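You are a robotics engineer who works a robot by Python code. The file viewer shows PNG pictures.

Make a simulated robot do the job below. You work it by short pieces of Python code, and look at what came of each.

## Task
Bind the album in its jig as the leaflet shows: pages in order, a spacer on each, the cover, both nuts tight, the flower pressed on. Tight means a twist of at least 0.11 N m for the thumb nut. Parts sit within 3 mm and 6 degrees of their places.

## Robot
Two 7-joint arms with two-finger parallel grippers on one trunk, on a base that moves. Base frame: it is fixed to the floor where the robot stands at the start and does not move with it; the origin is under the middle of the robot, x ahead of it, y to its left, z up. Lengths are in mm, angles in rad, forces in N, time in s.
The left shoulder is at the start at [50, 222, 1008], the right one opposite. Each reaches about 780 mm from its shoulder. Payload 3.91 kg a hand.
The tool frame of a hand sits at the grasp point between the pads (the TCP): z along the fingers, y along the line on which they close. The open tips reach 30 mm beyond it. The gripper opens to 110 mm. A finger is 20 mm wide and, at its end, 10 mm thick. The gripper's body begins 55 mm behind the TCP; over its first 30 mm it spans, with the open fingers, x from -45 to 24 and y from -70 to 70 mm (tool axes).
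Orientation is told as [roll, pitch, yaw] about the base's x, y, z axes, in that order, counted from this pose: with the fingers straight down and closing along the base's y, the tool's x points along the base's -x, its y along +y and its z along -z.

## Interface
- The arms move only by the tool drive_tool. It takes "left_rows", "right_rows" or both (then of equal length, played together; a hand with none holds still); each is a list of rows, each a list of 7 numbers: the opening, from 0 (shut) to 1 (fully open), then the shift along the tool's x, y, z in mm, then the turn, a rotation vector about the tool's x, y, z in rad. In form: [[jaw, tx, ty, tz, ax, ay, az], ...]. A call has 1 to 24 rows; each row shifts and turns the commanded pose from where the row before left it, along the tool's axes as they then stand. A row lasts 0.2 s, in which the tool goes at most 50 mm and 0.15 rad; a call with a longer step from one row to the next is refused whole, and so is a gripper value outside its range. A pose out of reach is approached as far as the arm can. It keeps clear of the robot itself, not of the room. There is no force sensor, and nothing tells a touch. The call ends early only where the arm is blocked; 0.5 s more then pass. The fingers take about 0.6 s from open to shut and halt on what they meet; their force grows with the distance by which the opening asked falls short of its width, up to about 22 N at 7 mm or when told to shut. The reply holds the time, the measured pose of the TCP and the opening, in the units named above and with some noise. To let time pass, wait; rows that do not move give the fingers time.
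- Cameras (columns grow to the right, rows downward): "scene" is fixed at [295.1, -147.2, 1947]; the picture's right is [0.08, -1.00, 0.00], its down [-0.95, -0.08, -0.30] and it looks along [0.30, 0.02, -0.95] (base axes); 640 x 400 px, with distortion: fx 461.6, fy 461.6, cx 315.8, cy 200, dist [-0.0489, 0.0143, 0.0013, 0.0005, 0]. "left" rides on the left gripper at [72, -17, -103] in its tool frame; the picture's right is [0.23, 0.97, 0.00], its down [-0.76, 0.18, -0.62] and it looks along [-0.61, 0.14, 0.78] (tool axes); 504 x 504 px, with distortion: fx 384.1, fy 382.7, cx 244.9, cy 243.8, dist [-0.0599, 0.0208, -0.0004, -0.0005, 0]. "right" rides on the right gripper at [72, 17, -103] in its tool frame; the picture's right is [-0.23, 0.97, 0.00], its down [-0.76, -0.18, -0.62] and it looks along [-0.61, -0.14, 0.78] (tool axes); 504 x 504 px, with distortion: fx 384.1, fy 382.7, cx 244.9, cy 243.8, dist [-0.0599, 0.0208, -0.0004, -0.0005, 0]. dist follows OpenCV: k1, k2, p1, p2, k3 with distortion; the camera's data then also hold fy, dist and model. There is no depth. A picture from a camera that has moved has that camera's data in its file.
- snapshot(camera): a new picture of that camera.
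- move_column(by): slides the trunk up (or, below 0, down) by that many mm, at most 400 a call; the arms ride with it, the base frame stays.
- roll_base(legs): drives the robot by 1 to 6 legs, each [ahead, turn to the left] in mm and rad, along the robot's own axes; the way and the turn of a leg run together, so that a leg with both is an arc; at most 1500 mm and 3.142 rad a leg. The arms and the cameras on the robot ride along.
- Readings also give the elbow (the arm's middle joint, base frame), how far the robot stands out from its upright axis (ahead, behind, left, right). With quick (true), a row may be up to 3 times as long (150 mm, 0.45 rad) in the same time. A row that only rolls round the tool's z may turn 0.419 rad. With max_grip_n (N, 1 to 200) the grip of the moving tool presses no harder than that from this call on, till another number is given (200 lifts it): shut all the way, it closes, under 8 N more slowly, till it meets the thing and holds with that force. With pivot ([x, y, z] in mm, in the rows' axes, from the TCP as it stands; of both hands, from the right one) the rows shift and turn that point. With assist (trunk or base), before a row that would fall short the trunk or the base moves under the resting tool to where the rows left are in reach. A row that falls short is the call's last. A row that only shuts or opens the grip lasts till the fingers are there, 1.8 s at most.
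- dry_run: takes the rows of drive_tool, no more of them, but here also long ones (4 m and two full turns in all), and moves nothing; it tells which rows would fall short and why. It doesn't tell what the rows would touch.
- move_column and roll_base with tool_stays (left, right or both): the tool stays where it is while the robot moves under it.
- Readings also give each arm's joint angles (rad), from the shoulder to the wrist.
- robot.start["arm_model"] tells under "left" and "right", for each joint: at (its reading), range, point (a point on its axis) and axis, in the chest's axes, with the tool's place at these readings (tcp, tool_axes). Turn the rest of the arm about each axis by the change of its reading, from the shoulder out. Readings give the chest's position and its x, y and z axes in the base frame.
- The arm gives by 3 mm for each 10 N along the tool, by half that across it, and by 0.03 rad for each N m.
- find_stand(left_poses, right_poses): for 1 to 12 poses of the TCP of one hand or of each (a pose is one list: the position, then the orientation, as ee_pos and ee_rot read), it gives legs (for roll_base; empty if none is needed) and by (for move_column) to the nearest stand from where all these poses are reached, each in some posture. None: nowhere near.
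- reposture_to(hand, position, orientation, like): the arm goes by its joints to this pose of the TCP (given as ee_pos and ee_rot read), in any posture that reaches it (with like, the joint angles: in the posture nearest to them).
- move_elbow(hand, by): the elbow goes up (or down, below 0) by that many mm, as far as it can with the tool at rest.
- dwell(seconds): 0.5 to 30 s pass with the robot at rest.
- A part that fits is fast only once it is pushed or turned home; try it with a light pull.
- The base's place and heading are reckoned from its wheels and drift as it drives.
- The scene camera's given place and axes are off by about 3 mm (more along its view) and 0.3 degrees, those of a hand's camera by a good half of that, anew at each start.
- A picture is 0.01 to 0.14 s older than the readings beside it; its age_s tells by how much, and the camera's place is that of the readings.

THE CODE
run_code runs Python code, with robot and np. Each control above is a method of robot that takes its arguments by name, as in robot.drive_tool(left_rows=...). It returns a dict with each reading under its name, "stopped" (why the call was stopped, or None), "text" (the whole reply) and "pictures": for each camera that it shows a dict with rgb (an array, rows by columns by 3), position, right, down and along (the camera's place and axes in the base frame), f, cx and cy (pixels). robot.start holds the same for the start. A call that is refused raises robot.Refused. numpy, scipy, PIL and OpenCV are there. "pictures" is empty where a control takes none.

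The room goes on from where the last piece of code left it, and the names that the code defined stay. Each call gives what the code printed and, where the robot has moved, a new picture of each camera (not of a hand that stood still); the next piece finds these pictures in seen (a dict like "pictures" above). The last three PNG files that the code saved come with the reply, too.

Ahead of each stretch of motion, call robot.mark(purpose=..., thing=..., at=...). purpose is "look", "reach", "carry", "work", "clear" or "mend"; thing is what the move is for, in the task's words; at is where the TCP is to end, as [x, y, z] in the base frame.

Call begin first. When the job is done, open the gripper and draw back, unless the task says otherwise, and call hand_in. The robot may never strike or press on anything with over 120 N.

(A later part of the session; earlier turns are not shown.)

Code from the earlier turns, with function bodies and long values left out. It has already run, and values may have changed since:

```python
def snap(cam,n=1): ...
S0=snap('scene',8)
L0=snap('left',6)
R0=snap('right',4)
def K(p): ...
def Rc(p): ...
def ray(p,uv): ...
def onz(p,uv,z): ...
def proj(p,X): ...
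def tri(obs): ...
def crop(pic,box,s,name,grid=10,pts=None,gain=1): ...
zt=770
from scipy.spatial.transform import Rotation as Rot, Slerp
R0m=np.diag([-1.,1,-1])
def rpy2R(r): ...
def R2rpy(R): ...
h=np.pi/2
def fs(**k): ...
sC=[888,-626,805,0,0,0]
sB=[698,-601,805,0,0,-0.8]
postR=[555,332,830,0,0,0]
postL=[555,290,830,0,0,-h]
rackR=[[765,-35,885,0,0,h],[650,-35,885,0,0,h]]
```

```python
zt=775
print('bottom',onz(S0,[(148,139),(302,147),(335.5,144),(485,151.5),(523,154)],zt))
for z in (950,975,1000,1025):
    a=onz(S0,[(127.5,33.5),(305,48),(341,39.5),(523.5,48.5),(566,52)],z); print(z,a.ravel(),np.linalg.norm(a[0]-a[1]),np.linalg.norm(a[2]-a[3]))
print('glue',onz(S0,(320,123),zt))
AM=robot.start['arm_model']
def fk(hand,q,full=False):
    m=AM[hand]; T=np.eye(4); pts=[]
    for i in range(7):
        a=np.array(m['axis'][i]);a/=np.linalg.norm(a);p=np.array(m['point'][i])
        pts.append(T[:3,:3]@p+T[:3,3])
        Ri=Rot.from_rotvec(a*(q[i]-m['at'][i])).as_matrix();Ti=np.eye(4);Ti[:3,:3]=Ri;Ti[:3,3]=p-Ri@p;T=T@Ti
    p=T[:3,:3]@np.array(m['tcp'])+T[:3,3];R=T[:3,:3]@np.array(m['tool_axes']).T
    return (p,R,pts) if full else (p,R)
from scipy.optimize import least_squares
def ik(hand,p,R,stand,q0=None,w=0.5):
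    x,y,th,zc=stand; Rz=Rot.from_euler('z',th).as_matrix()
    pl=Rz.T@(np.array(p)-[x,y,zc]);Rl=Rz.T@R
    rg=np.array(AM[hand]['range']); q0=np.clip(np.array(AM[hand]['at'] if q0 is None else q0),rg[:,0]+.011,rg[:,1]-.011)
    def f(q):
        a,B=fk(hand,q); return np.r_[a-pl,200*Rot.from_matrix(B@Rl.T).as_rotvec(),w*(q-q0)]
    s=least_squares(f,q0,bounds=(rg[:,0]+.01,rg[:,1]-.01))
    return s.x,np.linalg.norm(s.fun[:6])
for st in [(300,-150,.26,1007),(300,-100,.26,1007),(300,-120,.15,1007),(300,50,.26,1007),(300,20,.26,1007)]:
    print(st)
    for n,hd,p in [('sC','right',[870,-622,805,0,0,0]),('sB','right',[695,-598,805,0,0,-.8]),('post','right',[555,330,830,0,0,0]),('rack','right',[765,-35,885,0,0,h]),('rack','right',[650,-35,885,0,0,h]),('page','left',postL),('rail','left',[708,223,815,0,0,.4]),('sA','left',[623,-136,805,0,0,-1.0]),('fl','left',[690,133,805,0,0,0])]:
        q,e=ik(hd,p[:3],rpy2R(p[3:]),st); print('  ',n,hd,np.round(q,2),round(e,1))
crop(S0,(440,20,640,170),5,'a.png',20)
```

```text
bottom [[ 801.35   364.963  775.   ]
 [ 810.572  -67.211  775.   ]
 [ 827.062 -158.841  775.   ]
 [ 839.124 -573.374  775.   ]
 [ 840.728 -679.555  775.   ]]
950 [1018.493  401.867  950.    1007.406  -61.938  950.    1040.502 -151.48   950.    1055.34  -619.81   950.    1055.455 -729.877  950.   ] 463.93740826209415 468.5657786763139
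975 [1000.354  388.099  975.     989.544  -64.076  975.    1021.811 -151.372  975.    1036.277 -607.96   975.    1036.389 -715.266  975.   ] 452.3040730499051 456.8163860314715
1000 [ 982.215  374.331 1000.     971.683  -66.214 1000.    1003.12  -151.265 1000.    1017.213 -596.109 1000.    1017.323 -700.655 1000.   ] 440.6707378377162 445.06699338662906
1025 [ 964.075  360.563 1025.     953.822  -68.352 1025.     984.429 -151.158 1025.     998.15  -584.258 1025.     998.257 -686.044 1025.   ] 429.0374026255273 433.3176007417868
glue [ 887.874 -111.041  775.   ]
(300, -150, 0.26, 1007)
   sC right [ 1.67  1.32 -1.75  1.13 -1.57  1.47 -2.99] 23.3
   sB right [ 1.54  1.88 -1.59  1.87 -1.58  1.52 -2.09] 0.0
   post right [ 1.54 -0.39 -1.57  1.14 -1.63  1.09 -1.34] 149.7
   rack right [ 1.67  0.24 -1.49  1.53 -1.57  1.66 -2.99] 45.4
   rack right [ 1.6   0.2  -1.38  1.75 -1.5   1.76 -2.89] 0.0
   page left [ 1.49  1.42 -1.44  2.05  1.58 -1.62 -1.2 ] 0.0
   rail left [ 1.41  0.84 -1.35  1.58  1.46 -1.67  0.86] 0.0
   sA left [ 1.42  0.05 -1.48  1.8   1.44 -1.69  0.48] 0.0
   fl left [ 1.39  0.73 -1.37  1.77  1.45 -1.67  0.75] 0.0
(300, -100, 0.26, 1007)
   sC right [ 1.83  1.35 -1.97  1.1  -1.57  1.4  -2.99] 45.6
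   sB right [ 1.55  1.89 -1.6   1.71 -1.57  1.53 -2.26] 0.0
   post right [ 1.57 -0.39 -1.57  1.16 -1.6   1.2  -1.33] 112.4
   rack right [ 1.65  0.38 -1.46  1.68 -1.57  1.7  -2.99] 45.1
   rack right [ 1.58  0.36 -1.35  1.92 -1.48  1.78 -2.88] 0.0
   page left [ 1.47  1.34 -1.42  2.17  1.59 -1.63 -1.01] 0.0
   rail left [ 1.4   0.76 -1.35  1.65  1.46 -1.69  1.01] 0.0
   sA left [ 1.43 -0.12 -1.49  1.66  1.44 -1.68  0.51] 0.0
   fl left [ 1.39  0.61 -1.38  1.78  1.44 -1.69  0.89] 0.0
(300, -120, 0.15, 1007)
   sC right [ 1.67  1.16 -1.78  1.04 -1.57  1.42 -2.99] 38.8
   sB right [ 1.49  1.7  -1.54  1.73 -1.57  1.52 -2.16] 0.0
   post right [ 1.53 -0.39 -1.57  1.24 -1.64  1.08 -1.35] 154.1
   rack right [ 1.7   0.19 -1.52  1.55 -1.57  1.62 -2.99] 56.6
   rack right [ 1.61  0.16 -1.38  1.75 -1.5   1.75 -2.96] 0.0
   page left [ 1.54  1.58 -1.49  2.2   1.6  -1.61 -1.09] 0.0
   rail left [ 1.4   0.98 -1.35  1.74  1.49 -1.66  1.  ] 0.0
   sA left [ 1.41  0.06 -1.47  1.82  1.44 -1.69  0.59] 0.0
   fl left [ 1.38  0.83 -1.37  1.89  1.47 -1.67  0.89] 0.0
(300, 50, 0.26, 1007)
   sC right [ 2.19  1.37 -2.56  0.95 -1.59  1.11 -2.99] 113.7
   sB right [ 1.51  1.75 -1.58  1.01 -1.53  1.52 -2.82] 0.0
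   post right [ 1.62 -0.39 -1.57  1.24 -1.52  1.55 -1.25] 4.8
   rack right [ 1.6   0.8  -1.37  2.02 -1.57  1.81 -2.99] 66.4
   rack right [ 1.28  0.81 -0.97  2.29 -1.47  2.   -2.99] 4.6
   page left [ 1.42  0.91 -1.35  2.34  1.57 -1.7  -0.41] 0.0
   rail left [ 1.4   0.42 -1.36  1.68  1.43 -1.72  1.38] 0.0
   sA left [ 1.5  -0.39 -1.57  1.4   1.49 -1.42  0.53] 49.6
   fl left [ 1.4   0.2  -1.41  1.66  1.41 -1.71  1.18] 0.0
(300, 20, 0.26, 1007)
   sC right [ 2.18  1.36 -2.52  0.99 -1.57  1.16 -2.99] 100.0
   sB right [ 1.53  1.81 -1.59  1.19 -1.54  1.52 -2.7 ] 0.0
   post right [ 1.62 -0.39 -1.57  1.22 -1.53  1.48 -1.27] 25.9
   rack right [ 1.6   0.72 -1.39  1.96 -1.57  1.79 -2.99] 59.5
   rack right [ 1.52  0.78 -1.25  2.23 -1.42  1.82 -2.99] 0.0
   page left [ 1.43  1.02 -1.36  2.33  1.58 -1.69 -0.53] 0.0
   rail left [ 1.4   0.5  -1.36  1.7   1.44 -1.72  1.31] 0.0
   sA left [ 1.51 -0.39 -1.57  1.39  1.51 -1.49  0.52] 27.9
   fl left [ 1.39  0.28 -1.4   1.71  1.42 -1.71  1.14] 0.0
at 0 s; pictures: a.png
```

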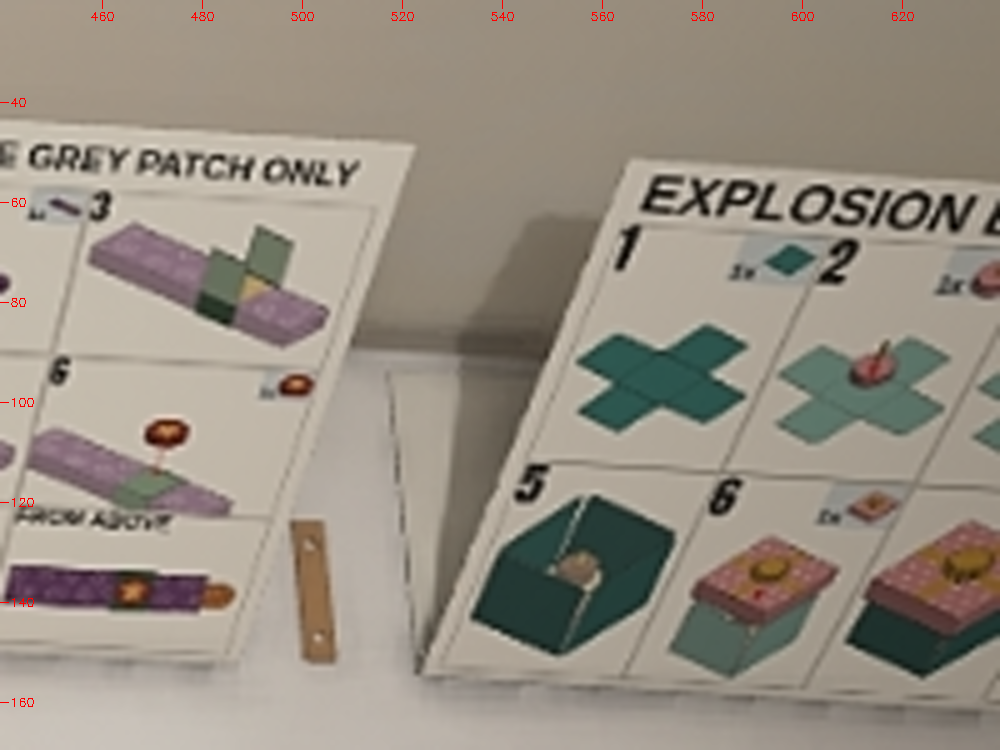

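```python
def Rtool(yaw,lean=0,roll=0):
    # lean>0: fingers point away from the camera side (hand lies toward its camera side)
    return rpy2R([0,0,yaw])@Rot.from_euler('y',-lean).as_matrix()@Rot.from_euler('x',roll).as_matrix()
print(Rtool(0,.45))
def tcp(tip,R): return np.array(tip)-30*R[:,2]
Rl=Rtool(0,.47)
tasks=[('sC','right',tcp([872,-622,780],Rl),Rl),('postC','right',tcp([542,330,800],Rl),Rl),('postC2','right',tcp([542,330,860],Rl),Rl),
('sB','right',[695,-598,805],Rtool(-.8)),('sA','right',[623,-136,805],Rtool(-1.03)),('post','right',[584,331,850],Rtool(0)),('post1','right',[525,330,850],Rtool(0)),
('nut','right',[665,-294,810],Rtool(0)),('rackN','right',[650,-30,885],Rtool(-h)),('rackF','right',[765,-30,885],Rtool(-h)),('rackUp','right',[650,-30,990],Rtool(-h)),
('page','left',[555,290,820],Rtool(-h)),('rail','left',[708,223,815],Rtool(.4)),('fl','left',[690,133,805],Rtool(0))]
for st in [(250,-30,.56,1007),(260,0,.5,1007),(270,-20,.52,1007),(240,0,.56,1007),(270,20,.45,1007)]:
    print(st)
    for n,hd,p,R in tasks:
        q,e=ik(hd,p,R,st); print('  ',n,hd,np.round(q,2),round(e,1))
fs(right_poses=[list(p)+list(R2rpy(R)) for n,hd,p,R in tasks if hd=='right'],left_poses=[postL])
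```

```text
[[-0.9    0.     0.435]
 [ 0.     1.     0.   ]
 [-0.435  0.    -0.9  ]]
(250, -30, 0.56, 1007)
   sC right [ 1.2   1.95 -1.58  1.25 -1.57  0.73 -2.99] 65.3
   postC right [ 1.54 -0.39 -1.57  1.12 -2.02  1.77 -1.11] 4.9
   postC2 right [ 1.73 -0.39 -1.57  1.11 -1.83  1.78 -1.13] 5.3
   sB right [ 1.63  2.14 -1.62  1.26 -1.61  1.57 -2.66] 0.0
   sA right [ 1.36  1.51 -1.42  2.5  -1.62  1.55 -0.56] 1.3
   post right [ 1.62 -0.28 -1.52  0.83 -1.56  1.63 -1.47] 0.0
   post1 right [ 1.62 -0.31 -1.51  0.98 -1.55  1.63 -1.29] 0.0
   nut right [ 1.6   2.06 -1.62  2.31 -1.59  1.56 -2.34] 0.0
   rackN right [ 1.64  1.04 -1.38  2.22 -1.4   1.75  0.19] 0.0
   rackF right [ 1.58  1.   -1.36  1.8  -1.51  1.78 -0.21] 0.0
   rackUp right [ 1.97  0.97 -1.41  2.06 -1.12  1.89  0.17] 0.0
   page left [ 1.45  0.58 -1.41  1.8   1.49 -1.69 -0.92] 0.0
   rail left [ 1.48 -0.01 -1.41  0.98  1.4  -1.66  0.82] 0.0
   fl left [ 1.46 -0.12 -1.44  1.11  1.41 -1.65  0.66] 0.0
(260, 0, 0.5, 1007)
   sC right [ 1.11  1.89 -1.52  1.21 -1.57  0.7  -2.99] 74.0
   postC right [ 1.53 -0.39 -1.57  1.25 -2.02  1.81 -1.06] 2.7
   postC2 right [ 1.75 -0.39 -1.57  1.23 -1.8   1.79 -1.07] 2.8
   sB right [ 1.61  2.05 -1.62  1.15 -1.58  1.55 -2.74] 0.0
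   sA right [ 1.23  1.55 -1.29  2.5  -1.61  1.55 -0.65] 4.5
   post right [ 1.62 -0.24 -1.51  1.01 -1.56  1.64 -1.39] 0.0
   post1 right [ 1.62 -0.29 -1.51  1.14 -1.55  1.63 -1.22] 0.0
   nut right [ 1.59  2.06 -1.61  2.27 -1.59  1.56 -2.42] 0.0
   rackN right [ 1.64  1.06 -1.38  2.26 -1.38  1.74  0.15] 0.0
   rackF right [ 1.59  1.01 -1.36  1.84 -1.5   1.78 -0.24] 0.0
   rackUp right [ 1.98  0.99 -1.4   2.09 -1.1   1.89  0.13] 0.0
   page left [ 1.44  0.63 -1.4   1.94  1.5  -1.69 -0.78] 0.0
   rail left [ 1.46  0.07 -1.4   1.17  1.4  -1.68  0.98] 0.0
   fl left [ 1.44 -0.07 -1.44  1.24  1.4  -1.66  0.79] 0.0
(270, -20, 0.52, 1007)
   sC right [ 1.16  1.95 -1.56  1.29 -1.57  0.72 -2.99] 65.5
   postC right [ 1.54 -0.39 -1.57  1.23 -2.01  1.77 -1.05] 14.4
   postC2 right [ 1.76 -0.39 -1.57  1.22 -1.8   1.76 -1.06] 14.5
   sB right [ 1.63  2.14 -1.62  1.29 -1.6   1.57 -2.67] 0.0
   sA right [ 1.04  1.46 -1.08  2.5  -1.6   1.6  -0.56] 11.4
   post right [ 1.62 -0.31 -1.52  0.91 -1.56  1.63 -1.41] 0.0
   post1 right [ 1.63 -0.35 -1.52  1.03 -1.55  1.63 -1.24] 0.0
   nut right [ 1.6   2.07 -1.62  2.35 -1.6   1.56 -2.35] 0.0
   rackN right [ 1.65  1.01 -1.39  2.27 -1.38  1.73  0.23] 0.0
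   rackF right [ 1.59  0.99 -1.37  1.86 -1.5   1.78 -0.17] 0.0
   rackUp right [ 2.    0.94 -1.42  2.1  -1.08  1.86  0.2 ] 0.0
   page left [ 1.44  0.68 -1.4   1.94  1.5  -1.69 -0.84] 0.0
   rail left [ 1.46  0.11 -1.4   1.2   1.41 -1.68  0.95] 0.0
   fl left [ 1.44 -0.02 -1.44  1.29  1.41 -1.67  0.78] 0.0
(240, 0, 0.56, 1007)
   sC right [ 1.17  1.91 -1.59  1.16 -1.57  0.69 -2.99] 79.3
   postC right [ 1.62 -0.3  -1.66  1.28 -1.89  1.74 -1.02] 0.0
   postC2 right [ 1.76 -0.3  -1.59  1.27 -1.79  1.79 -1.06] 0.0
   sB right [ 1.62  2.05 -1.62  1.05 -1.59  1.55 -2.78] 0.0
   sA right [ 1.47  1.65 -1.53  2.49 -1.61  1.53 -0.71] 0.0
   post right [ 1.61 -0.14 -1.5   1.05 -1.57  1.64 -1.39] 0.0
   post1 right [ 1.61 -0.18 -1.5   1.18 -1.56  1.64 -1.21] 0.0
   nut right [ 1.61  2.11 -1.62  2.22 -1.6   1.57 -2.47] 0.0
   rackN right [ 1.62  1.16 -1.36  2.24 -1.39  1.76  0.1 ] 0.0
   rackF right [ 1.58  1.09 -1.36  1.81 -1.51  1.78 -0.28] 0.0
   rackUp right [ 1.95  1.07 -1.37  2.08 -1.13  1.93  0.1 ] 0.0
   page left [ 1.45  0.5  -1.42  1.79  1.49 -1.69 -0.85] 0.0
   rail left [ 1.49 -0.1  -1.41  0.91  1.4  -1.65  0.84] 0.0
   fl left [ 1.46 -0.22 -1.45  1.01  1.4  -1.64  0.66] 0.0
(270, 20, 0.45, 1007)
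   sC right [ 1.02  1.84 -1.44  1.19 -1.57  0.68 -2.99] 79.3
   postC right [ 1.53 -0.39 -1.57  1.34 -2.01  1.82 -1.01] 5.1
   postC2 right [ 1.78 -0.39 -1.57  1.33 -1.77  1.78 -1.02] 4.8
   sB right [ 1.59  1.98 -1.62  1.08 -1.57  1.54 -2.79] 0.0
   sA right [ 1.16  1.55 -1.22  2.5  -1.6   1.55 -0.71] 6.6
   post right [ 1.61 -0.24 -1.51  1.1  -1.56  1.64 -1.35] 0.0
   post1 right [ 1.62 -0.29 -1.51  1.22 -1.55  1.63 -1.17] 0.0
   nut right [ 1.59  2.04 -1.61  2.26 -1.59  1.56 -2.48] 0.0
   rackN right [ 1.64  1.06 -1.38  2.29 -1.37  1.74  0.13] 0.0
   rackF right [ 1.59  1.   -1.36  1.86 -1.5   1.78 -0.25] 0.0
   rackUp right [ 1.99  0.99 -1.39  2.12 -1.08  1.88  0.11] 0.0
   page left [ 1.43  0.68 -1.4   2.04  1.51 -1.69 -0.67] 0.0
   rail left [ 1.45  0.14 -1.39  1.3   1.41 -1.69  1.09] 0.0
   fl left [ 1.43 -0.03 -1.44  1.34  1.4  -1.67  0.9 ] 0.0
legs: None | by: None
at 0 s; pictures: scene
```

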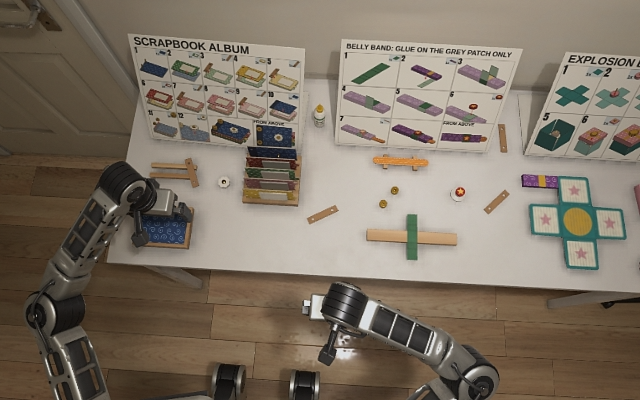

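```python
Rl=Rtool(np.pi,-.40); print(Rl)
Rl2=Rtool(0,-.40)
tasks[0]=('sC','right',tcp([872,-622,780],Rl),Rl)
tasks[1]=('postC','right',tcp([542,330,800],Rl),Rl)
tasks[2]=('postC2','right',tcp([568,330,800],Rl2),Rl2)
for st in [(250,-10,.58,1007),(260,0,.55,1007),(240,-10,.6,1007),(270,20,.5,1007)]:
    print(st)
    for n,hd,p,R in tasks:
        q0=list(AM[hd]['at']); 
        if hd=='right': q0[6]=0
        q,e=ik(hd,p,R,st,q0); print('  ',n,hd,np.round(q,2),round(e,1))
fs(right_poses=[list(p)+list(R2rpy(R)) for n,hd,p,R in tasks if hd=='right' and n!='postC2'],left_poses=[postL])
fs(right_poses=[list(p)+list(R2rpy(R)) for n,hd,p,R in tasks if n in('sC','post1','post')],left_poses=[postL])
```

```text
[[ 0.921 -0.     0.389]
 [-0.    -1.    -0.   ]
 [ 0.389  0.    -0.921]]
(250, -10, 0.58, 1007)
   sC right [ 1.12  1.52 -1.44  0.14 -0.96  1.24 -0.87] 0.5
   postC right [ 1.53 -0.3  -1.54  1.24 -1.97  1.8   2.07] 0.0
   postC2 right [ 1.46 -0.15 -1.36  0.82 -1.4   1.67 -1.58] 0.0
   sB right [ 1.62  2.13 -1.61  1.15 -1.6   1.56 -2.75] 0.0
   sA right [ 1.17  1.64 -1.24  2.5  -1.59  1.51 -0.66] 7.0
   post right [ 1.61 -0.15 -1.5   1.03 -1.57  1.64 -1.37] 0.0
   post1 right [ 1.61 -0.2  -1.5   1.16 -1.56  1.64 -1.2 ] 0.0
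   nut right [ 1.61  2.15 -1.62  2.28 -1.6   1.57 -2.43] 0.0
   rackN right [ 1.56  1.14 -1.29  2.28 -1.39  1.78  0.16] 0.0
   rackF right [ 1.56  1.1  -1.33  1.85 -1.51  1.79 -0.23] 0.0
   rackUp right [ 1.81  1.04 -1.18  2.11 -1.13  2.    0.2 ] 0.0
   page left [ 1.45  0.52 -1.42  1.8   1.49 -1.69 -0.88] 0.0
   rail left [ 1.48 -0.08 -1.41  0.96  1.4  -1.65  0.84] 0.0
   fl left [ 1.46 -0.2  -1.45  1.07  1.4  -1.64  0.67] 0.0
(260, 0, 0.55, 1007)
   sC right [ 1.15  1.51 -1.38  0.14 -1.04  1.25 -0.88] 1.0
   postC right [ 1.53 -0.32 -1.54  1.27 -1.97  1.81  2.1 ] 0.0
   postC2 right [ 1.46 -0.15 -1.36  0.88 -1.4   1.67 -1.54] 0.0
   sB right [ 1.62  2.11 -1.62  1.14 -1.59  1.56 -2.77] 0.0
   sA right [ 1.06  1.63 -1.13  2.5  -1.57  1.51 -0.68] 11.3
   post right [ 1.61 -0.17 -1.5   1.08 -1.57  1.64 -1.34] 0.0
   post1 right [ 1.61 -0.22 -1.5   1.2  -1.56  1.64 -1.17] 0.0
   nut right [ 1.61  2.15 -1.62  2.29 -1.6   1.57 -2.45] 0.0
   rackN right [ 1.57  1.13 -1.29  2.3  -1.38  1.78  0.17] 0.0
   rackF right [ 1.56  1.09 -1.33  1.88 -1.5   1.79 -0.22] 0.0
   rackUp right [ 1.8   1.03 -1.16  2.13 -1.12  2.    0.21] 0.0
   page left [ 1.44  0.56 -1.41  1.89  1.5  -1.69 -0.81] 0.0
   rail left [ 1.47 -0.01 -1.41  1.09  1.4  -1.67  0.93] 0.0
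   fl left [ 1.45 -0.14 -1.45  1.17  1.4  -1.65  0.75] 0.0
(240, -10, 0.6, 1007)
   sC right [ 1.08  1.53 -1.48  0.14 -0.88  1.21 -0.87] 5.6
   postC right [ 1.52 -0.26 -1.53  1.25 -1.98  1.8   2.06] 0.0
   postC2 right [ 1.46 -0.12 -1.35  0.82 -1.4   1.68 -1.59] 0.0
   sB right [ 1.62  2.12 -1.61  1.1  -1.6   1.56 -2.77] 0.0
   sA right [ 1.35  1.68 -1.42  2.5  -1.6   1.51 -0.68] 2.4
   post right [ 1.61 -0.12 -1.5   1.04 -1.57  1.64 -1.38] 0.0
   post1 right [ 1.6  -0.16 -1.5   1.17 -1.57  1.65 -1.21] 0.0
   nut right [ 1.61  2.16 -1.62  2.25 -1.6   1.57 -2.45] 0.0
   rackN right [ 1.56  1.18 -1.29  2.26 -1.4   1.78  0.13] 0.0
   rackF right [ 1.56  1.12 -1.33  1.83 -1.52  1.79 -0.26] 0.0
   rackUp right [ 1.82  1.07 -1.21  2.09 -1.15  2.    0.16] 0.0
   page left [ 1.46  0.46 -1.42  1.74  1.49 -1.68 -0.91] 0.0
   rail left [ 1.5  -0.16 -1.42  0.82  1.4  -1.64  0.77] 0.0
   fl left [ 1.47 -0.26 -1.45  0.95  1.41 -1.63  0.61] 0.0
(270, 20, 0.5, 1007)
   sC right [ 1.22  1.47 -1.35  0.14 -1.14  1.23 -0.9 ] 7.4
   postC right [ 1.52 -0.33 -1.54  1.35 -1.97  1.83  2.13] 0.0
   postC2 right [ 1.44 -0.15 -1.36  0.99 -1.4   1.67 -1.49] 0.0
   sB right [ 1.61  2.04 -1.62  1.07 -1.58  1.55 -2.82] 0.0
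   sA right [ 1.02  1.64 -1.1   2.5  -1.56  1.51 -0.74] 13.4
   post right [ 1.6  -0.17 -1.5   1.17 -1.57  1.65 -1.3 ] 0.0
   post1 right [ 1.61 -0.23 -1.5   1.28 -1.56  1.64 -1.13] 0.0
   nut right [ 1.6   2.13 -1.62  2.27 -1.6   1.57 -2.5 ] 0.0
   rackN right [ 1.57  1.13 -1.28  2.33 -1.37  1.78  0.15] 0.0
   rackF right [ 1.56  1.08 -1.32  1.91 -1.5   1.79 -0.24] 0.0
   rackUp right [ 1.8   1.02 -1.15  2.16 -1.1   1.99  0.19] 0.0
   page left [ 1.43  0.61 -1.41  1.99  1.5  -1.7  -0.7 ] 0.0
   rail left [ 1.45  0.06 -1.4   1.23  1.41 -1.68  1.05] 0.0
   fl left [ 1.44 -0.1  -1.44  1.28  1.4  -1.67  0.86] 0.0
legs: None | by: None
legs: None | by: None
at 0 s; pictures: scene
```

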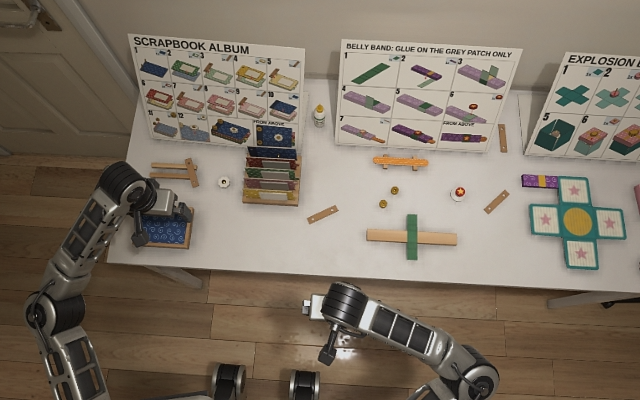

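```python
for q4 in (0.035,0.3,0.5,0.8,2.3,2.51):
    q=list(AM['right']['at']);q[3]=q4;p,R,pts=fk('right',q,True);print(q4,np.linalg.norm(pts[5]-pts[1]))
def room(x,y,th):
    Rz=Rot.from_euler('z',th).as_matrix()
    def P(a,b,yaw): 
        p=Rz@np.array([a,b,0])+[x,y,1000]; return list(p)+[0,0,th+yaw]
    r=robot.find_stand(left_poses=[P(50+560,222,0),P(50+50,222+555,h),P(50+430,222-330,0)],right_poses=[P(50+560,-222,0),P(50+50,-222-555,-h),P(50+430,-222+330,0)])
    l=r['legs']
    if l: print((x,y,th),'->',round(l[1][0]*np.cos(l[0][1])),round(l[1][0]*np.sin(l[0][1])),round(l[0][1]+l[-1][1],2),r['by'])
    else: print((x,y,th),l)
for s in [(225,0,.524),(300,0,.524),(300,0,.785),(225,0,.785),(300,0,.262),(375,0,0),(300,0,0),(300,-75,.524),(300,-75,.785)]: room(*s)
```

```text
0.035 586.1814684966452
0.3 584.9734272531344
0.5 577.2653200311647
0.8 554.9314783282728
2.3 275.8388712471617
2.51 220.0650914410412
(225, 0, 0.524) None
(300, 0, 0.524) None
(300, 0, 0.785) None
(225, 0, 0.785) None
(300, 0, 0.262) None
(375, 0, 0) None
(300, 0, 0) None
(300, -75, 0.524) None
(300, -75, 0.785) None
at 0 s; pictures: scene
```

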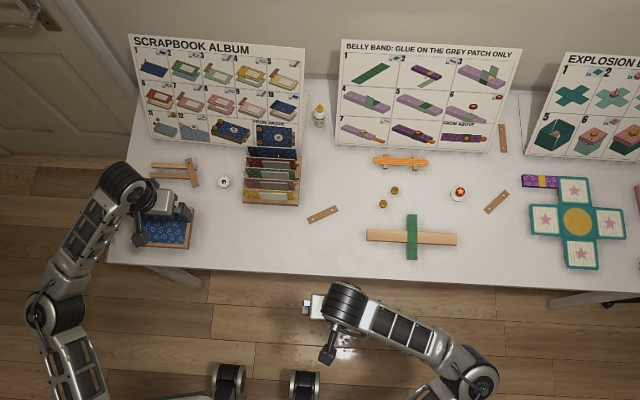

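```python
def room(x,y,th,r=530):
    Rz=Rot.from_euler('z',th).as_matrix()
    def P(a,s,yaw): 
        p=Rz@np.array([50+r*np.cos(a),s*(222+r*np.sin(a)),0])+[x,y,850]; return list(p)+[0,0,th+yaw]
    r_=robot.find_stand(left_poses=[P(0,1,0),P(1.4,1,1),P(-.6,1,0)],right_poses=[P(0,-1,0),P(1.4,-1,-1),P(-.6,-1,0)])
    l=r_['legs']
    if l and len(l)==3: print((x,y,th),'->',round(l[1][0]*np.cos(l[0][1])),round(l[1][0]*np.sin(l[0][1])),round(l[0][1]+l[-1][1],2),r_['by'])
    else: print((x,y,th),l,r_['by'])
for s in [(0,0,0),(150,0,0),(300,0,0),(375,0,0),(450,0,0),(300,0,.262),(225,0,.524),(300,0,.524),(300,0,.785),(225,0,.785),(150,0,.524),(300,-75,.524),(300,-300,.524)]: room(*s)
```

```text
(0, 0, 0) [[75.0, 0.0]] 0.0
(150, 0, 0) [[225.0, 0.0]] 0.0
(300, 0, 0) [[300.0, 0.0]] 0.0
(375, 0, 0) None None
(450, 0, 0) None None
(300, 0, 0.262) [[300.0, 0.0], [0.0, 0.262]] 0.0
(225, 0, 0.524) -> 300 75 0.26 0.0
(300, 0, 0.524) None None
(300, 0, 0.785) None None
(225, 0, 0.785) None None
(150, 0, 0.524) -> 225 75 0.52 100.0
(300, -75, 0.524) None None
(300, -300, 0.524) None None
at 0 s; pictures: scene
```

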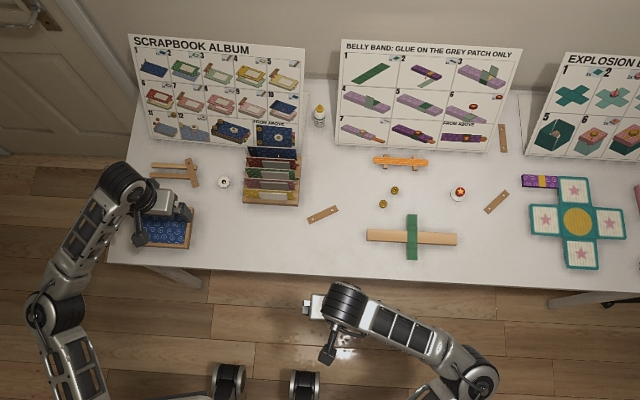

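```python
cur={}
def upd(r):
    global last
    last=r
    return r
upd(robot.start)
def meas(hand,r=None):
    r=r or last
    return np.array(r[hand+'_ee_pos'],float),rpy2R(r[hand+'_ee_rot'])
def rel(a,b,jaw):
    (p,R),(q,Q)=a,b
    return [float(jaw)]+list(map(float,R.T@(np.array(q)-p)))+list(map(float,Rot.from_matrix(R.T@Q).as_rotvec()))
def emu(st,p,R):
    Rz=Rot.from_euler('z',st[2]).as_matrix()
    return Rz.T@(np.array(p,float)-[st[0],st[1],0]),Rz.T@R
def dry(hand,poses,jaw=.3,pr=True):
    a=meas(hand);rows=[]
    for b in poses: rows.append(rel(a,b,jaw));a=b
    r=robot.dry_run(**{hand+'_rows':rows})
    if pr: print(r['text'])
    return r
for d in (540,560,575,585):
    print(d); dry('right',[([50+d,-222,820],Rtool(0))])
for a in (.7,.85,1.0):
    print(a); dry('right',[([50+400,-222,900],Rtool(0)),([50+540*np.cos(a),-222+540*np.sin(a),830],Rtool(-.55))])
```

```text
540
every row is in reach
560
every row is in reach
575
every row is in reach
585
every row is in reach
0.7
every row is in reach
0.85
every row is in reach
1.0
right hand would fall short: row 2 (row 2: joint 2 at its end (1 is at the shoulder); short by 31.0 mm and 0.035 rad; no clear posture reaches the last pose from here; it does with the tool turned by [0.262, 0.052, 0.0] rad about the base axes; with assist the robot looks for a place from which the rows are in reach)
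at 0 s; pictures: scene
```

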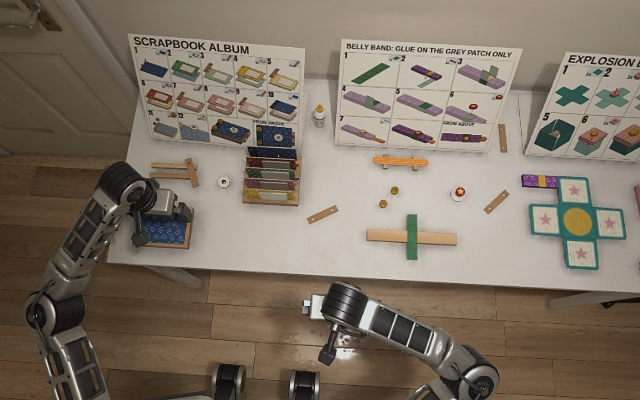

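```python
robot.mark(purpose='reach',thing='green page',at=[648,0,1002])
r=upd(robot.roll_base(legs=[[50,-0.16],[197,0],[0,0.76]]))
print(r['text'])
```

```text
time: 4.3
left_ee_pos: [575.2, 439.5, 997.3]
left_ee_rot: [-0.001, 0.001, 0.592]
left_opening: 110.1
left_joint angles: [1.766, 0.513, -1.258, 1.121, 1.552, -2.011, 0.63]
left_elbow: [313.9, 431.3, 1062.8]
right_ee_pos: [650.6, 11.5, 1001.2]
right_ee_rot: [0.0, -0.001, 0.592]
right_opening: 109.9
right_joint angles: [1.784, 0.805, -1.175, 1.953, -1.199, 2.011, -1.878]
right_elbow: [704.1, -238.9, 1060.9]
trunk travel left (down, up): [-250.0, 232.0]
robot x, y, heading: [251.5, -38.7, 0.593]
stands out: [583.0, 293.0, 422.0, 492.0]
chest position: [249.9, -34.7, 1007.7]
chest axes: [[0.8303, 0.5573, 0.0], [-0.5573, 0.8303, 0.0001], [0.0001, -0.0001, 1.0]]
at 4 s; pictures: scene, right, left
```

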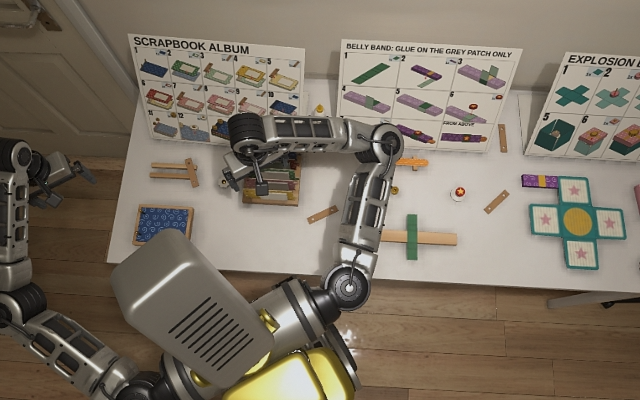

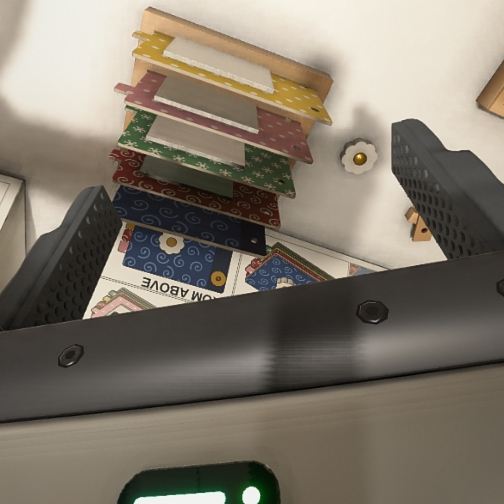

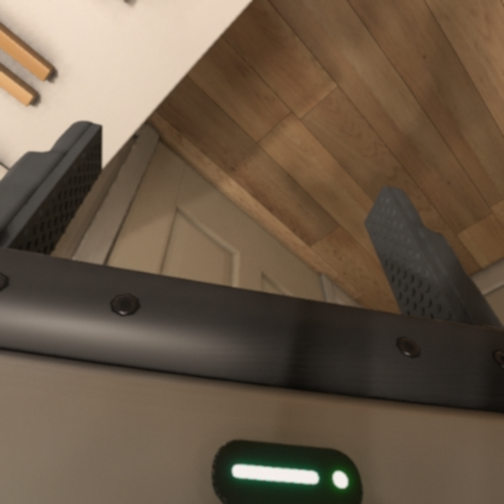

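```python
S1=snap('scene',6); L1=snap('left',6); R1=snap('right',8)
crop(R1,(100,0,400,270),4,'a.png',20,gain=1.2)
crop(R1,(100,210,390,330),4,'b.png',20,gain=1.2)
crop(S1,(120,150,240,260),9,'c.png')
```

```text
at 4 s; pictures: a.png, b.png, c.png
```

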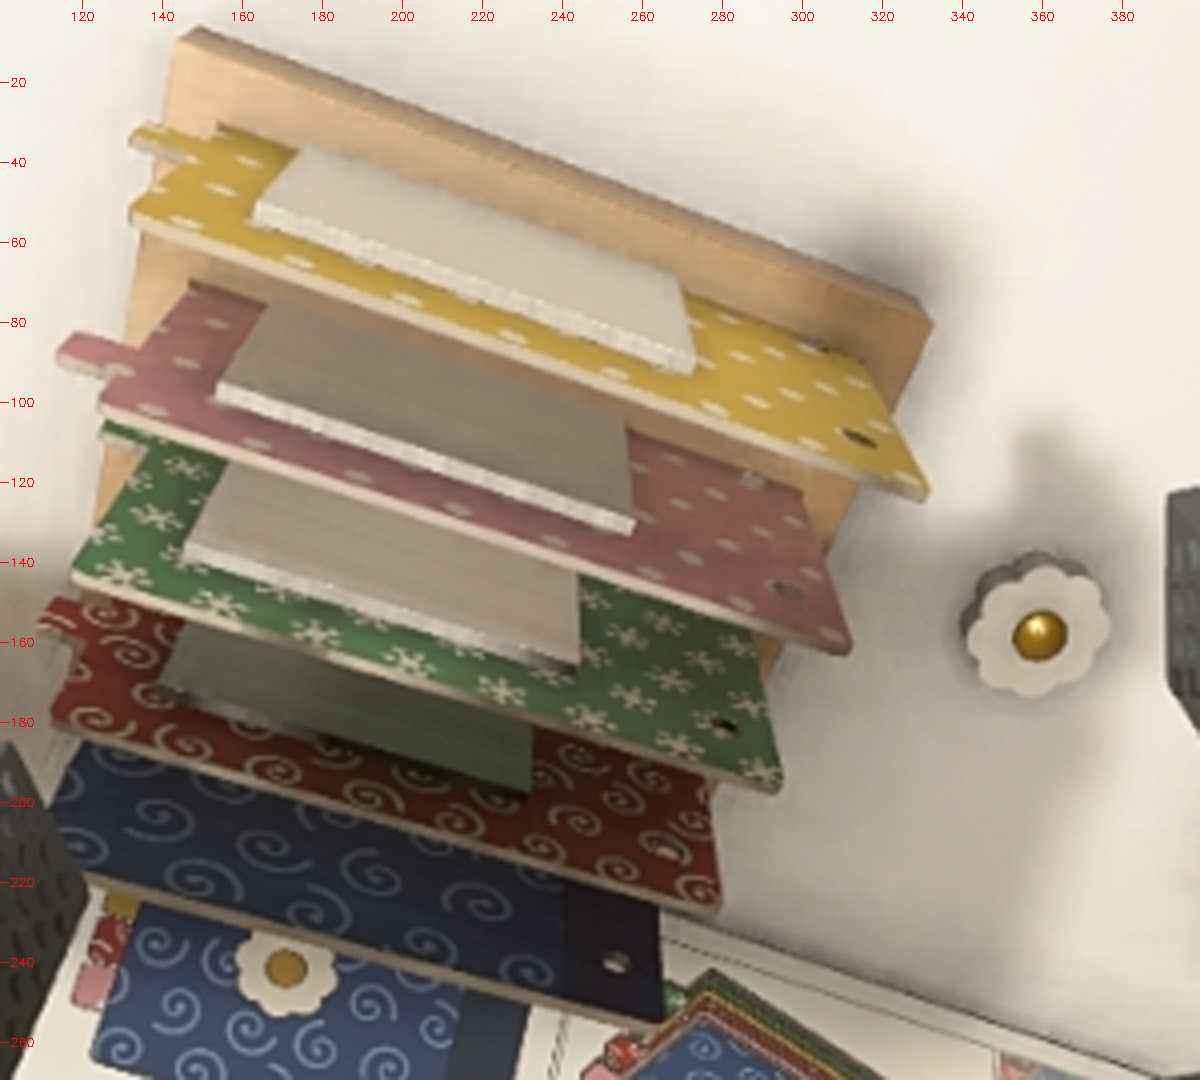

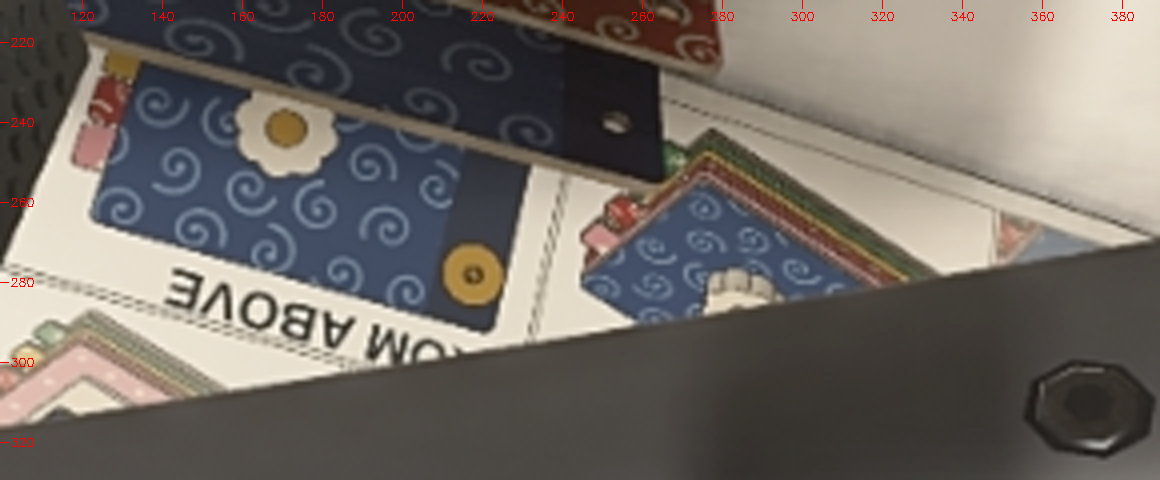

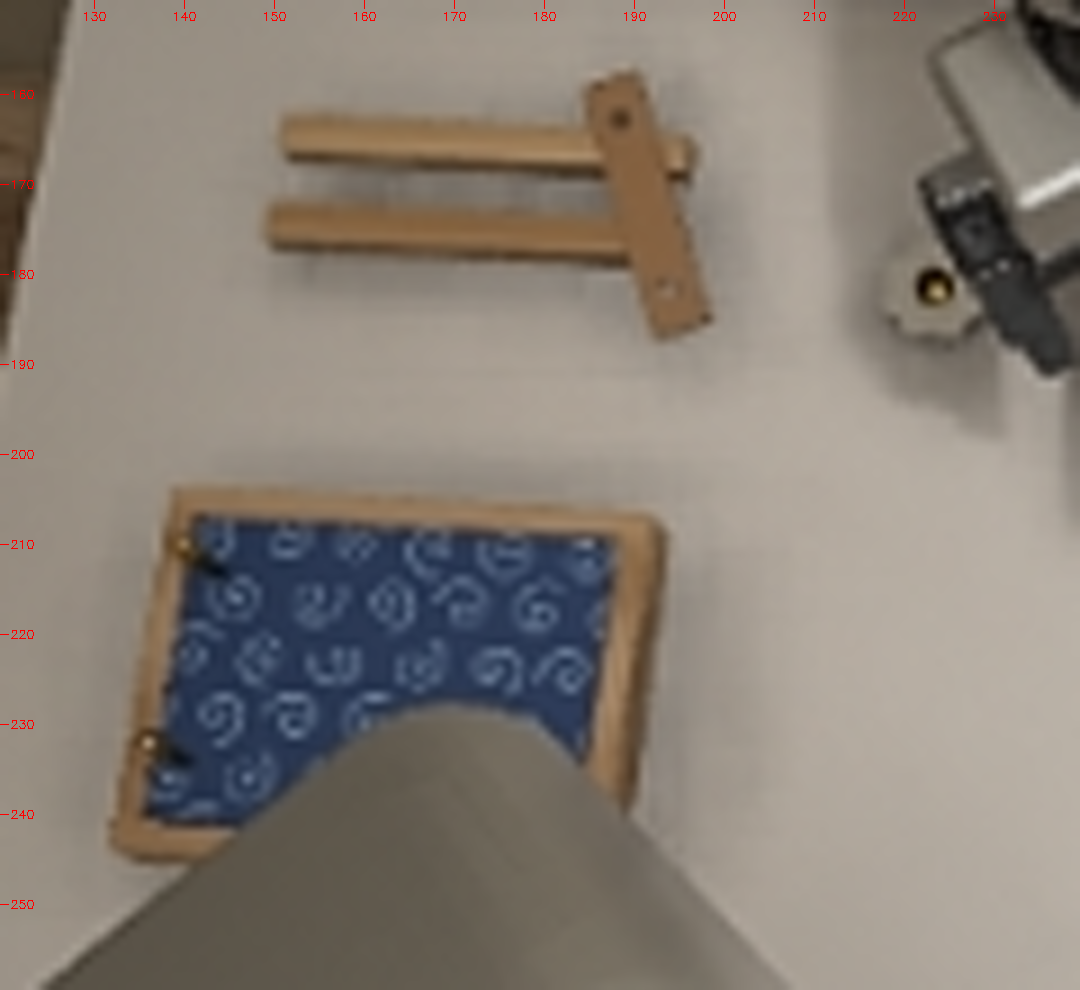

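```python
cR={'yellow':[(331,124.5),(131.7,55)],'pink':[(311.5,162.5),(124.3,101.8)],'green':[(294.3,197.7),(117.5,144.3)],'red':[(279,227.5),(112,181)],'cover':[(265,256.5),None]}
cS={'cover':[(246.5,145.5),(295,148.3)],'red':[(245.3,156.3),(294.5,159)],'green':[(244.3,166.5),(293.5,169.3)],'pink':[(243.3,177.3),(292.5,180)],'yellow':[(242,188),(291.5,191)]}
for k in cR:
    for a,b in zip(cR[k],cS[k]):
        if a: print(k,tri([(R1,a),(S0,b)]))
print('flower',tri([(R1,(359.5,158.3)),(L0,(128.7,204.3))]),tri([(R1,(359.5,158.3)),(S0,(223.4,181.3))]))
for z in (865,870,875,880):
    print(z,[ (onz(R1,cR[k],z).round(1).ravel()[[0,1,3,4]], round(np.linalg.norm(np.subtract(*onz(R1,cR[k],z))),1)) for k in ['yellow','green']])
print(tri([(S1,(136,232.2)),(L0,(397.8,99.3))]),tri([(S1,(139.8,210)),(L0,(366,167))]))
crop(R1,(0,100,504,340),2,'a.png',20,gain=1.6)
crop(L1,(0,0,504,340),2,'b.png',20,gain=1.3)
```

```text
yellow (array([640.506,  60.01 , 890.901]), [array([-0.,  0.]), array([0., 0.])])
yellow (array([649.88 , -58.473, 869.067]), [array([ 0.1, -0.3]), array([ 0. , -0.1])])
pink (array([668.146,  61.105, 888.33 ]), [array([-0.9,  1.2]), array([-0.1,  0.3])])
pink (array([679.179, -57.997, 867.211]), [array([-0.,  0.]), array([0., 0.])])
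green (array([699.755,  64.567, 879.625]), [array([-1.5,  0.8]), array([-0.3,  0.3])])
green (array([708.216, -57.476, 867.387]), [array([-0.2, -0.9]), array([-0.1, -0.2])])
red (array([729.426,  66.609, 874.861]), [array([-1.3,  0.3]), array([-0.4,  0.2])])
red (array([736.079, -56.889, 868.577]), [array([-0.8, -1.6]), array([-0.3, -0.4])])
cover (array([759.093,  67.532, 874.959]), [array([-1.4,  0.1]), array([-0.4,  0.1])])
flower (array([685.74 , 133.942, 787.748]), [array([-0.2, -2.6]), array([0.7, 2.3])]) (array([683.874, 129.066, 801.329]), [array([-0.3,  0.6]), array([-0. ,  0.2])])
865 [(array([647.7,  69.1, 651.3, -59.3]), np.float64(128.4)), (array([706.4,  70.5, 710.1, -57.7]), np.float64(128.2))]
870 [(array([646.3,  67.3, 649.8, -58.3]), np.float64(125.7)), (array([703.8,  68.7, 707.4, -56.8]), np.float64(125.5))]
875 [(array([644.9,  65.6, 648.3, -57.4]), np.float64(123.1)), (array([701.2,  66.9, 704.7, -55.9]), np.float64(122.9))]
880 [(array([643.5,  63.8, 646.9, -56.5]), np.float64(120.4)), (array([698.6,  65.1, 702. , -55. ]), np.float64(120.2))]
(array([531.31 , 340.392, 787.86 ]), [array([-0.2,  0.3]), array([-0.7,  0.8])]) (array([589.939, 337.369, 796.414]), [array([ 0.3, -0. ]), array([0.9, 0.2])])
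at 4 s; pictures: a.png, b.png
```

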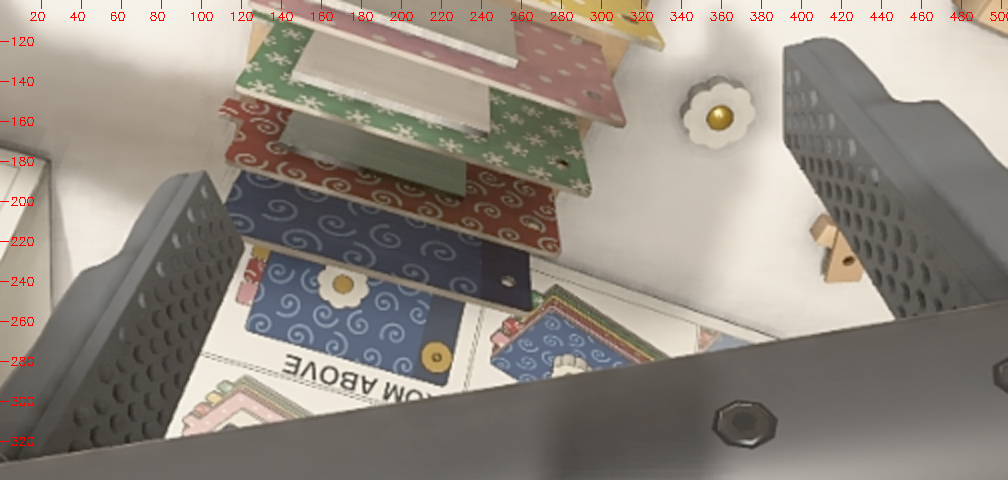

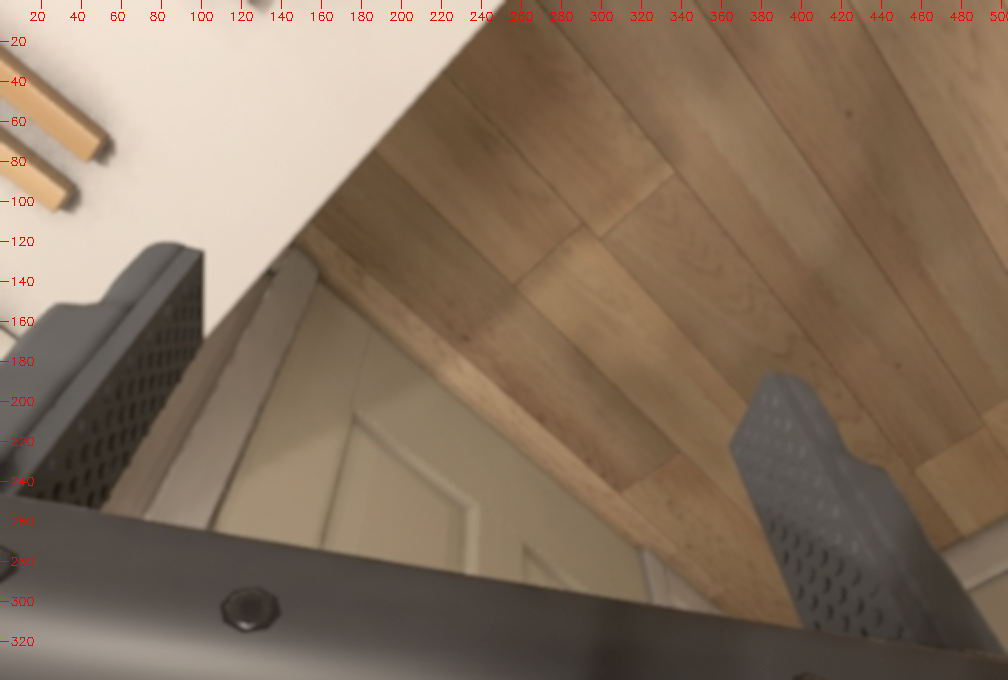

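```python
def snap(cam,n=6):
    global last
    rs=[robot.snapshot(camera=cam) for i in range(n)]; ps=[r['pictures'][cam] for r in rs]
    p=dict(ps[-1]); p['rgb']=np.clip(np.mean([q['rgb'].astype(float) for q in ps],0)+.5,0,255).astype(np.uint8)
    for k in ['position','right','down','along']:
        p[k]=np.mean([q[k] for q in ps],0)
    for hd in ('left','right'):
        if hd+'_ee_pos' in rs[0]:
            p[hd+'_pose']=(np.mean([r[hd+'_ee_pos'] for r in rs],0),Rot.from_matrix([rpy2R(r[hd+'_ee_rot']) for r in rs]).mean().as_matrix())
            p[hd+'_open']=np.mean([r[hd+'_opening'] for r in rs])
            p[hd+'_sd']=np.std([r[hd+'_ee_pos'] for r in rs],0)
    return p
r=robot.snapshot(camera='right'); print(r.keys())
def onplane(p,uv,P0,n):
    d=ray(p,uv); t=((np.array(P0)-p['position'])@n)/(d@n)
    return np.squeeze(p['position']+d*t[:,None])
R1=snap('right',10); L1=snap('left',10)
for hd,P,fp in (('right',R1,{55:[(391,123),(391,171)],-55:[(102,185),(121,220)]}),('left',L1,{-55:[(101.5,125),(101.5,169)],55:[(384,186),(364,223)]})):
    if hd+'_pose' in P:
        p,R=P[hd+'_pose']; print(hd,p,R2rpy(R),P[hd+'_sd'],'cam in tool',R.T@(P['position']-p))
    else: p,R=meas(hd)
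    for y,uv in fp.items(): print((onplane(P,uv,p+R[:,1]*y,R[:,1])-p)@R)
a,b=onz(R1,cR['yellow'],870); s=(a-b)/np.linalg.norm(a-b); t=np.array([0,0,1.]); n=np.cross(t,s); print(n)
X=onplane(R1,[(314,109),(304,86),(162,56),(272.5,93),(315,90),(154,30),(131.7,35),(146,40)],a+n*2,n); print(np.c_[(X-a)@s,(X-a)@t])
```

```text
dict_keys(['stopped', 'text', 'taken', 'pictures'])
[[13.419 55.    25.64 ]
 [-5.965 55.    25.979]]
[[ 12.92  -55.     27.025]
 [ -4.643 -55.     27.492]]
[[  9.4   -55.     30.784]
 [ -9.063 -55.     31.079]]
[[10.098 55.    28.498]
 [-8.982 55.    29.173]]
[-1.    -0.028  0.   ]
[[ -10.761  -12.842]
 [ -11.054  -63.795]
 [-110.531  -11.119]
 [ -39.585  -15.099]
 [  -1.839  -64.144]
 [-126.49   -68.41 ]
 [-134.288  -34.474]
 [-125.08   -34.402]]
at 4 s; pictures: none, as the robot has not moved
```

```python
MOUNT={}
for hd in ('left','right'):
    Ms=[];ps=[]
    for r,P in ((robot.start,robot.start['pictures']),(last,last['pictures'])):
        if hd in P:
            p,R=meas(hd,r); ps.append(R.T@(P[hd]['position']-p)); Ms.append(R.T@Rc(P[hd]))
    print(hd,ps,[M.T.round(4) for M in Ms])
    MOUNT[hd]=(np.mean(ps,0),Rot.from_matrix(Ms).mean().as_matrix())
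def toolof(P,hd):
    m,M=MOUNT[hd]; R=Rc(P)@M.T; return P['position']-R@m,R
for hd,P in (('left',L1),('right',R1)):
    cur[hd]=toolof(P,hd); print(hd,cur[hd][0],R2rpy(cur[hd][1]))
ps=np.array([robot.snapshot(camera='right')['pictures']['right']['position'] for i in range(10)]);print(ps.std(0))
jawc={'left':1.,'right':1.}
def interp(a,b,u):
    return a[0]+(b[0]-a[0])*u, a[1]@Rot.from_rotvec(u*Rot.from_matrix(a[1].T@b[1]).as_rotvec()).as_matrix()
def cost(a,b,v,w):
    rv=Rot.from_matrix(a[1].T@b[1]).as_rotvec()
    return max(np.linalg.norm(b[0]-a[0])/v,np.linalg.norm(rv)/w,1e-6)
def W(p,R,jaw=None,blend=0,v=45,w=.135): return dict(p=np.array(p,float),R=R,jaw=jaw,blend=blend,v=v,w=w)
def dense(start,wps,jaw):
    P=[start]+[(x['p'],x['R']) for x in wps]; out=[(start,jaw,0.)]
    def add(q,j,x):
        out.append((q,j,out[-1][2]+cost(out[-1][0],q,x['v'],x['w'])))
    u0=0
    for i,x in enumerate(wps):
        if x['jaw'] is not None: jaw=x['jaw']
        a,b=P[i],P[i+1]; L=max(np.linalg.norm(b[0]-a[0]),1e-6)
        bl=x['blend'] if i<len(wps)-1 else 0
        u1=1-min(.5,bl/L)
        for u in np.linspace(u0,u1,30)[1:]: add(interp(a,b,u),jaw,x)
        u0=0
        if bl:
            c=P[i+2]; u0=min(.5,bl/max(np.linalg.norm(c[0]-b[0]),1e-6)); A=interp(a,b,u1);C=interp(b,c,u0)
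            for u in np.linspace(0,1,20)[1:]: add(interp(interp(A,b,u),interp(b,C,u),u),jaw,x if u<.5 else wps[i+1])
    return out
def sample(D,n,ease=True):
    T=np.array([d[2] for d in D]); w=np.ones(n)
    if ease and n>=4: w[0]=w[-1]=.5
    ts=np.cumsum(w)/w.sum()*T[-1]; res=[]
    for t in ts:
        k=int(np.clip(np.searchsorted(T,t),1,len(T)-1)); u=np.clip((t-T[k-1])/max(T[k]-T[k-1],1e-9),0,1)
        res.append((interp(D[k-1][0],D[k][0],u),D[k][1]))
    return res
def plan(n=None,**hands):
    Ds={hd:dense(cur[hd],w,jawc[hd]) for hd,w in hands.items()}
    m=max(D[-1][2] for D in Ds.values()); N=int(np.ceil(m-1e-3)); N=max(1,N+(1 if N>=3 else 0)); N=max(N,n or 0)
    rows={};ends={}
    for hd,D in Ds.items():
        a=cur[hd];rows[hd]=[];ends[hd]=sample(D,N)
        for q,j in ends[hd]: rows[hd].append(rel(a,q,j));a=q
    return rows,ends,N
def dryp(n=None,**hands):
    rows,ends,N=plan(n,**hands)
    if N>24:
        idx=np.unique(np.round(np.linspace(0,N-1,24)).astype(int))
        for hd in rows:
            a=cur[hd];rows[hd]=[]
            for i in idx: rows[hd].append(rel(a,ends[hd][i][0],ends[hd][i][1]));a=ends[hd][i][0]
    t=robot.dry_run(**{hd+'_rows':v for hd,v in rows.items()})['text']; print('dry',N,t); return 'every row is in reach' in t and 'fall short' not in t
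def go(n=None,opts={},**hands):
    rows,ends,N=plan(n,**hands); k=int(np.ceil(N/24)); sz=int(np.ceil(N/k))
    for i in range(0,N,sz):
        r=upd(robot.drive_tool(**{hd+'_rows':v[i:i+sz] for hd,v in rows.items()},**opts))
        for hd in rows: cur[hd],jawc[hd]=ends[hd][min(N,i+sz)-1]
        if r['stopped'] or 'short' in r['text']:
            print(r['text']); raise RuntimeError('stopped')
    for hd in rows:
        p,R=meas(hd); print(hd,'t',r['time'],'N',N,'pos',p,'err',(p-cur[hd][0]).round(1),Rot.from_matrix(R@cur[hd][1].T).as_rotvec().round(3),'open',r[hd+'_opening'],'q',np.round(r[hd+'_joint angles'],2))
    return r
def grip(hd,j,n=1,**o):
    r=upd(robot.drive_tool(**{hd+'_rows':[[j,0,0,0,0,0,0]]*n},**o)); jawc[hd]=j
    print(hd,'grip',r[hd+'_opening'],r['stopped'],meas(hd)[0]); return r
Rr=Rtool(-h+0.029)
wR=[W([706.5,-30,928],Rr,jaw=.15)]
wL=[W([557,295,905],Rtool(-h),jaw=1)]
dryp(right=wR,left=wL)
```

```text
left [array([  73.2,  -16.6, -102.9])] [array([[ 0.227,  0.974,  0.001],
       [-0.761,  0.177, -0.624],
       [-0.608,  0.141,  0.781]])]
right [array([  73.484,   16.28 , -103.168])] [array([[-0.229,  0.974,  0.002],
       [-0.762, -0.178, -0.623],
       [-0.606, -0.144,  0.782]])]
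left [575.889 440.667 998.322] [-0.001  0.001  0.591]
right [ 650.776   12.287 1002.071] [0.001 0.001 0.592]
[0. 0. 0.]
dry 18 every row is in reach
at 4 s; pictures: scene
```

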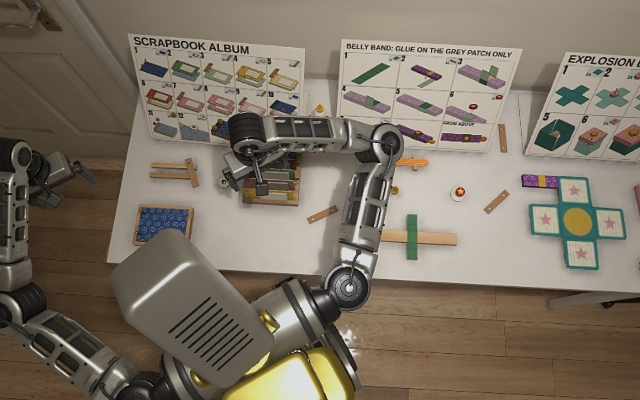

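```python
for hd,sg in (('left',-1),('right',1)):
    al=np.array([-.607,-sg*.1416,.782]);al/=np.linalg.norm(al); ri=np.array([-sg*.2272,.9738,0]);ri-=al*(ri@al);ri/=np.linalg.norm(ri)
    MOUNT[hd]=(np.array([72,sg*16.8,-103.]),np.array([ri,np.cross(al,ri),al]).T)
for hd,P in (('left',L1),('right',R1)):
    a=toolof(P,hd);b=meas(hd);cur[hd]=interp(a,b,.5)
robot.mark(purpose='reach',thing='green page',at=[706.5,-30,928])
r=go(right=wR,left=wL)
R2=snap('right');L2=snap('left')
for hd,P in (('left',L2),('right',R2)):
    a=toolof(P,hd); print(hd,a[0],R2rpy(a[1]),r[hd+'_ee_rot'])
print(r['chest position'],r['robot x, y, heading'])
```

```text
right t 8.4 N 18 pos [706.8 -29.1 928.4] err [0.3 0.9 0.4] [-0.002  0.001 -0.   ] open 16.3 q [ 1.96  1.05 -1.66  2.   -1.29  1.73 -0.05]
left t 8.4 N 18 pos [555.7 295.6 906.2] err [-1.3  0.6  1.2] [-0.001 -0.003 -0.002] open 110.1 q [ 1.71  0.55 -1.46  1.71  1.71 -1.73 -0.99]
left [555.114 295.923 905.843] [ 0.003 -0.001 -1.574] [0.003, -0.001, -1.573]
right [705.186 -30.053 929.04 ] [-0.001 -0.002 -1.54 ] [-0.001, -0.002, -1.542]
[250.2, -34.4, 1008.3] [251.5, -38.7, 0.593]
at 8 s; pictures: scene, right, left
```

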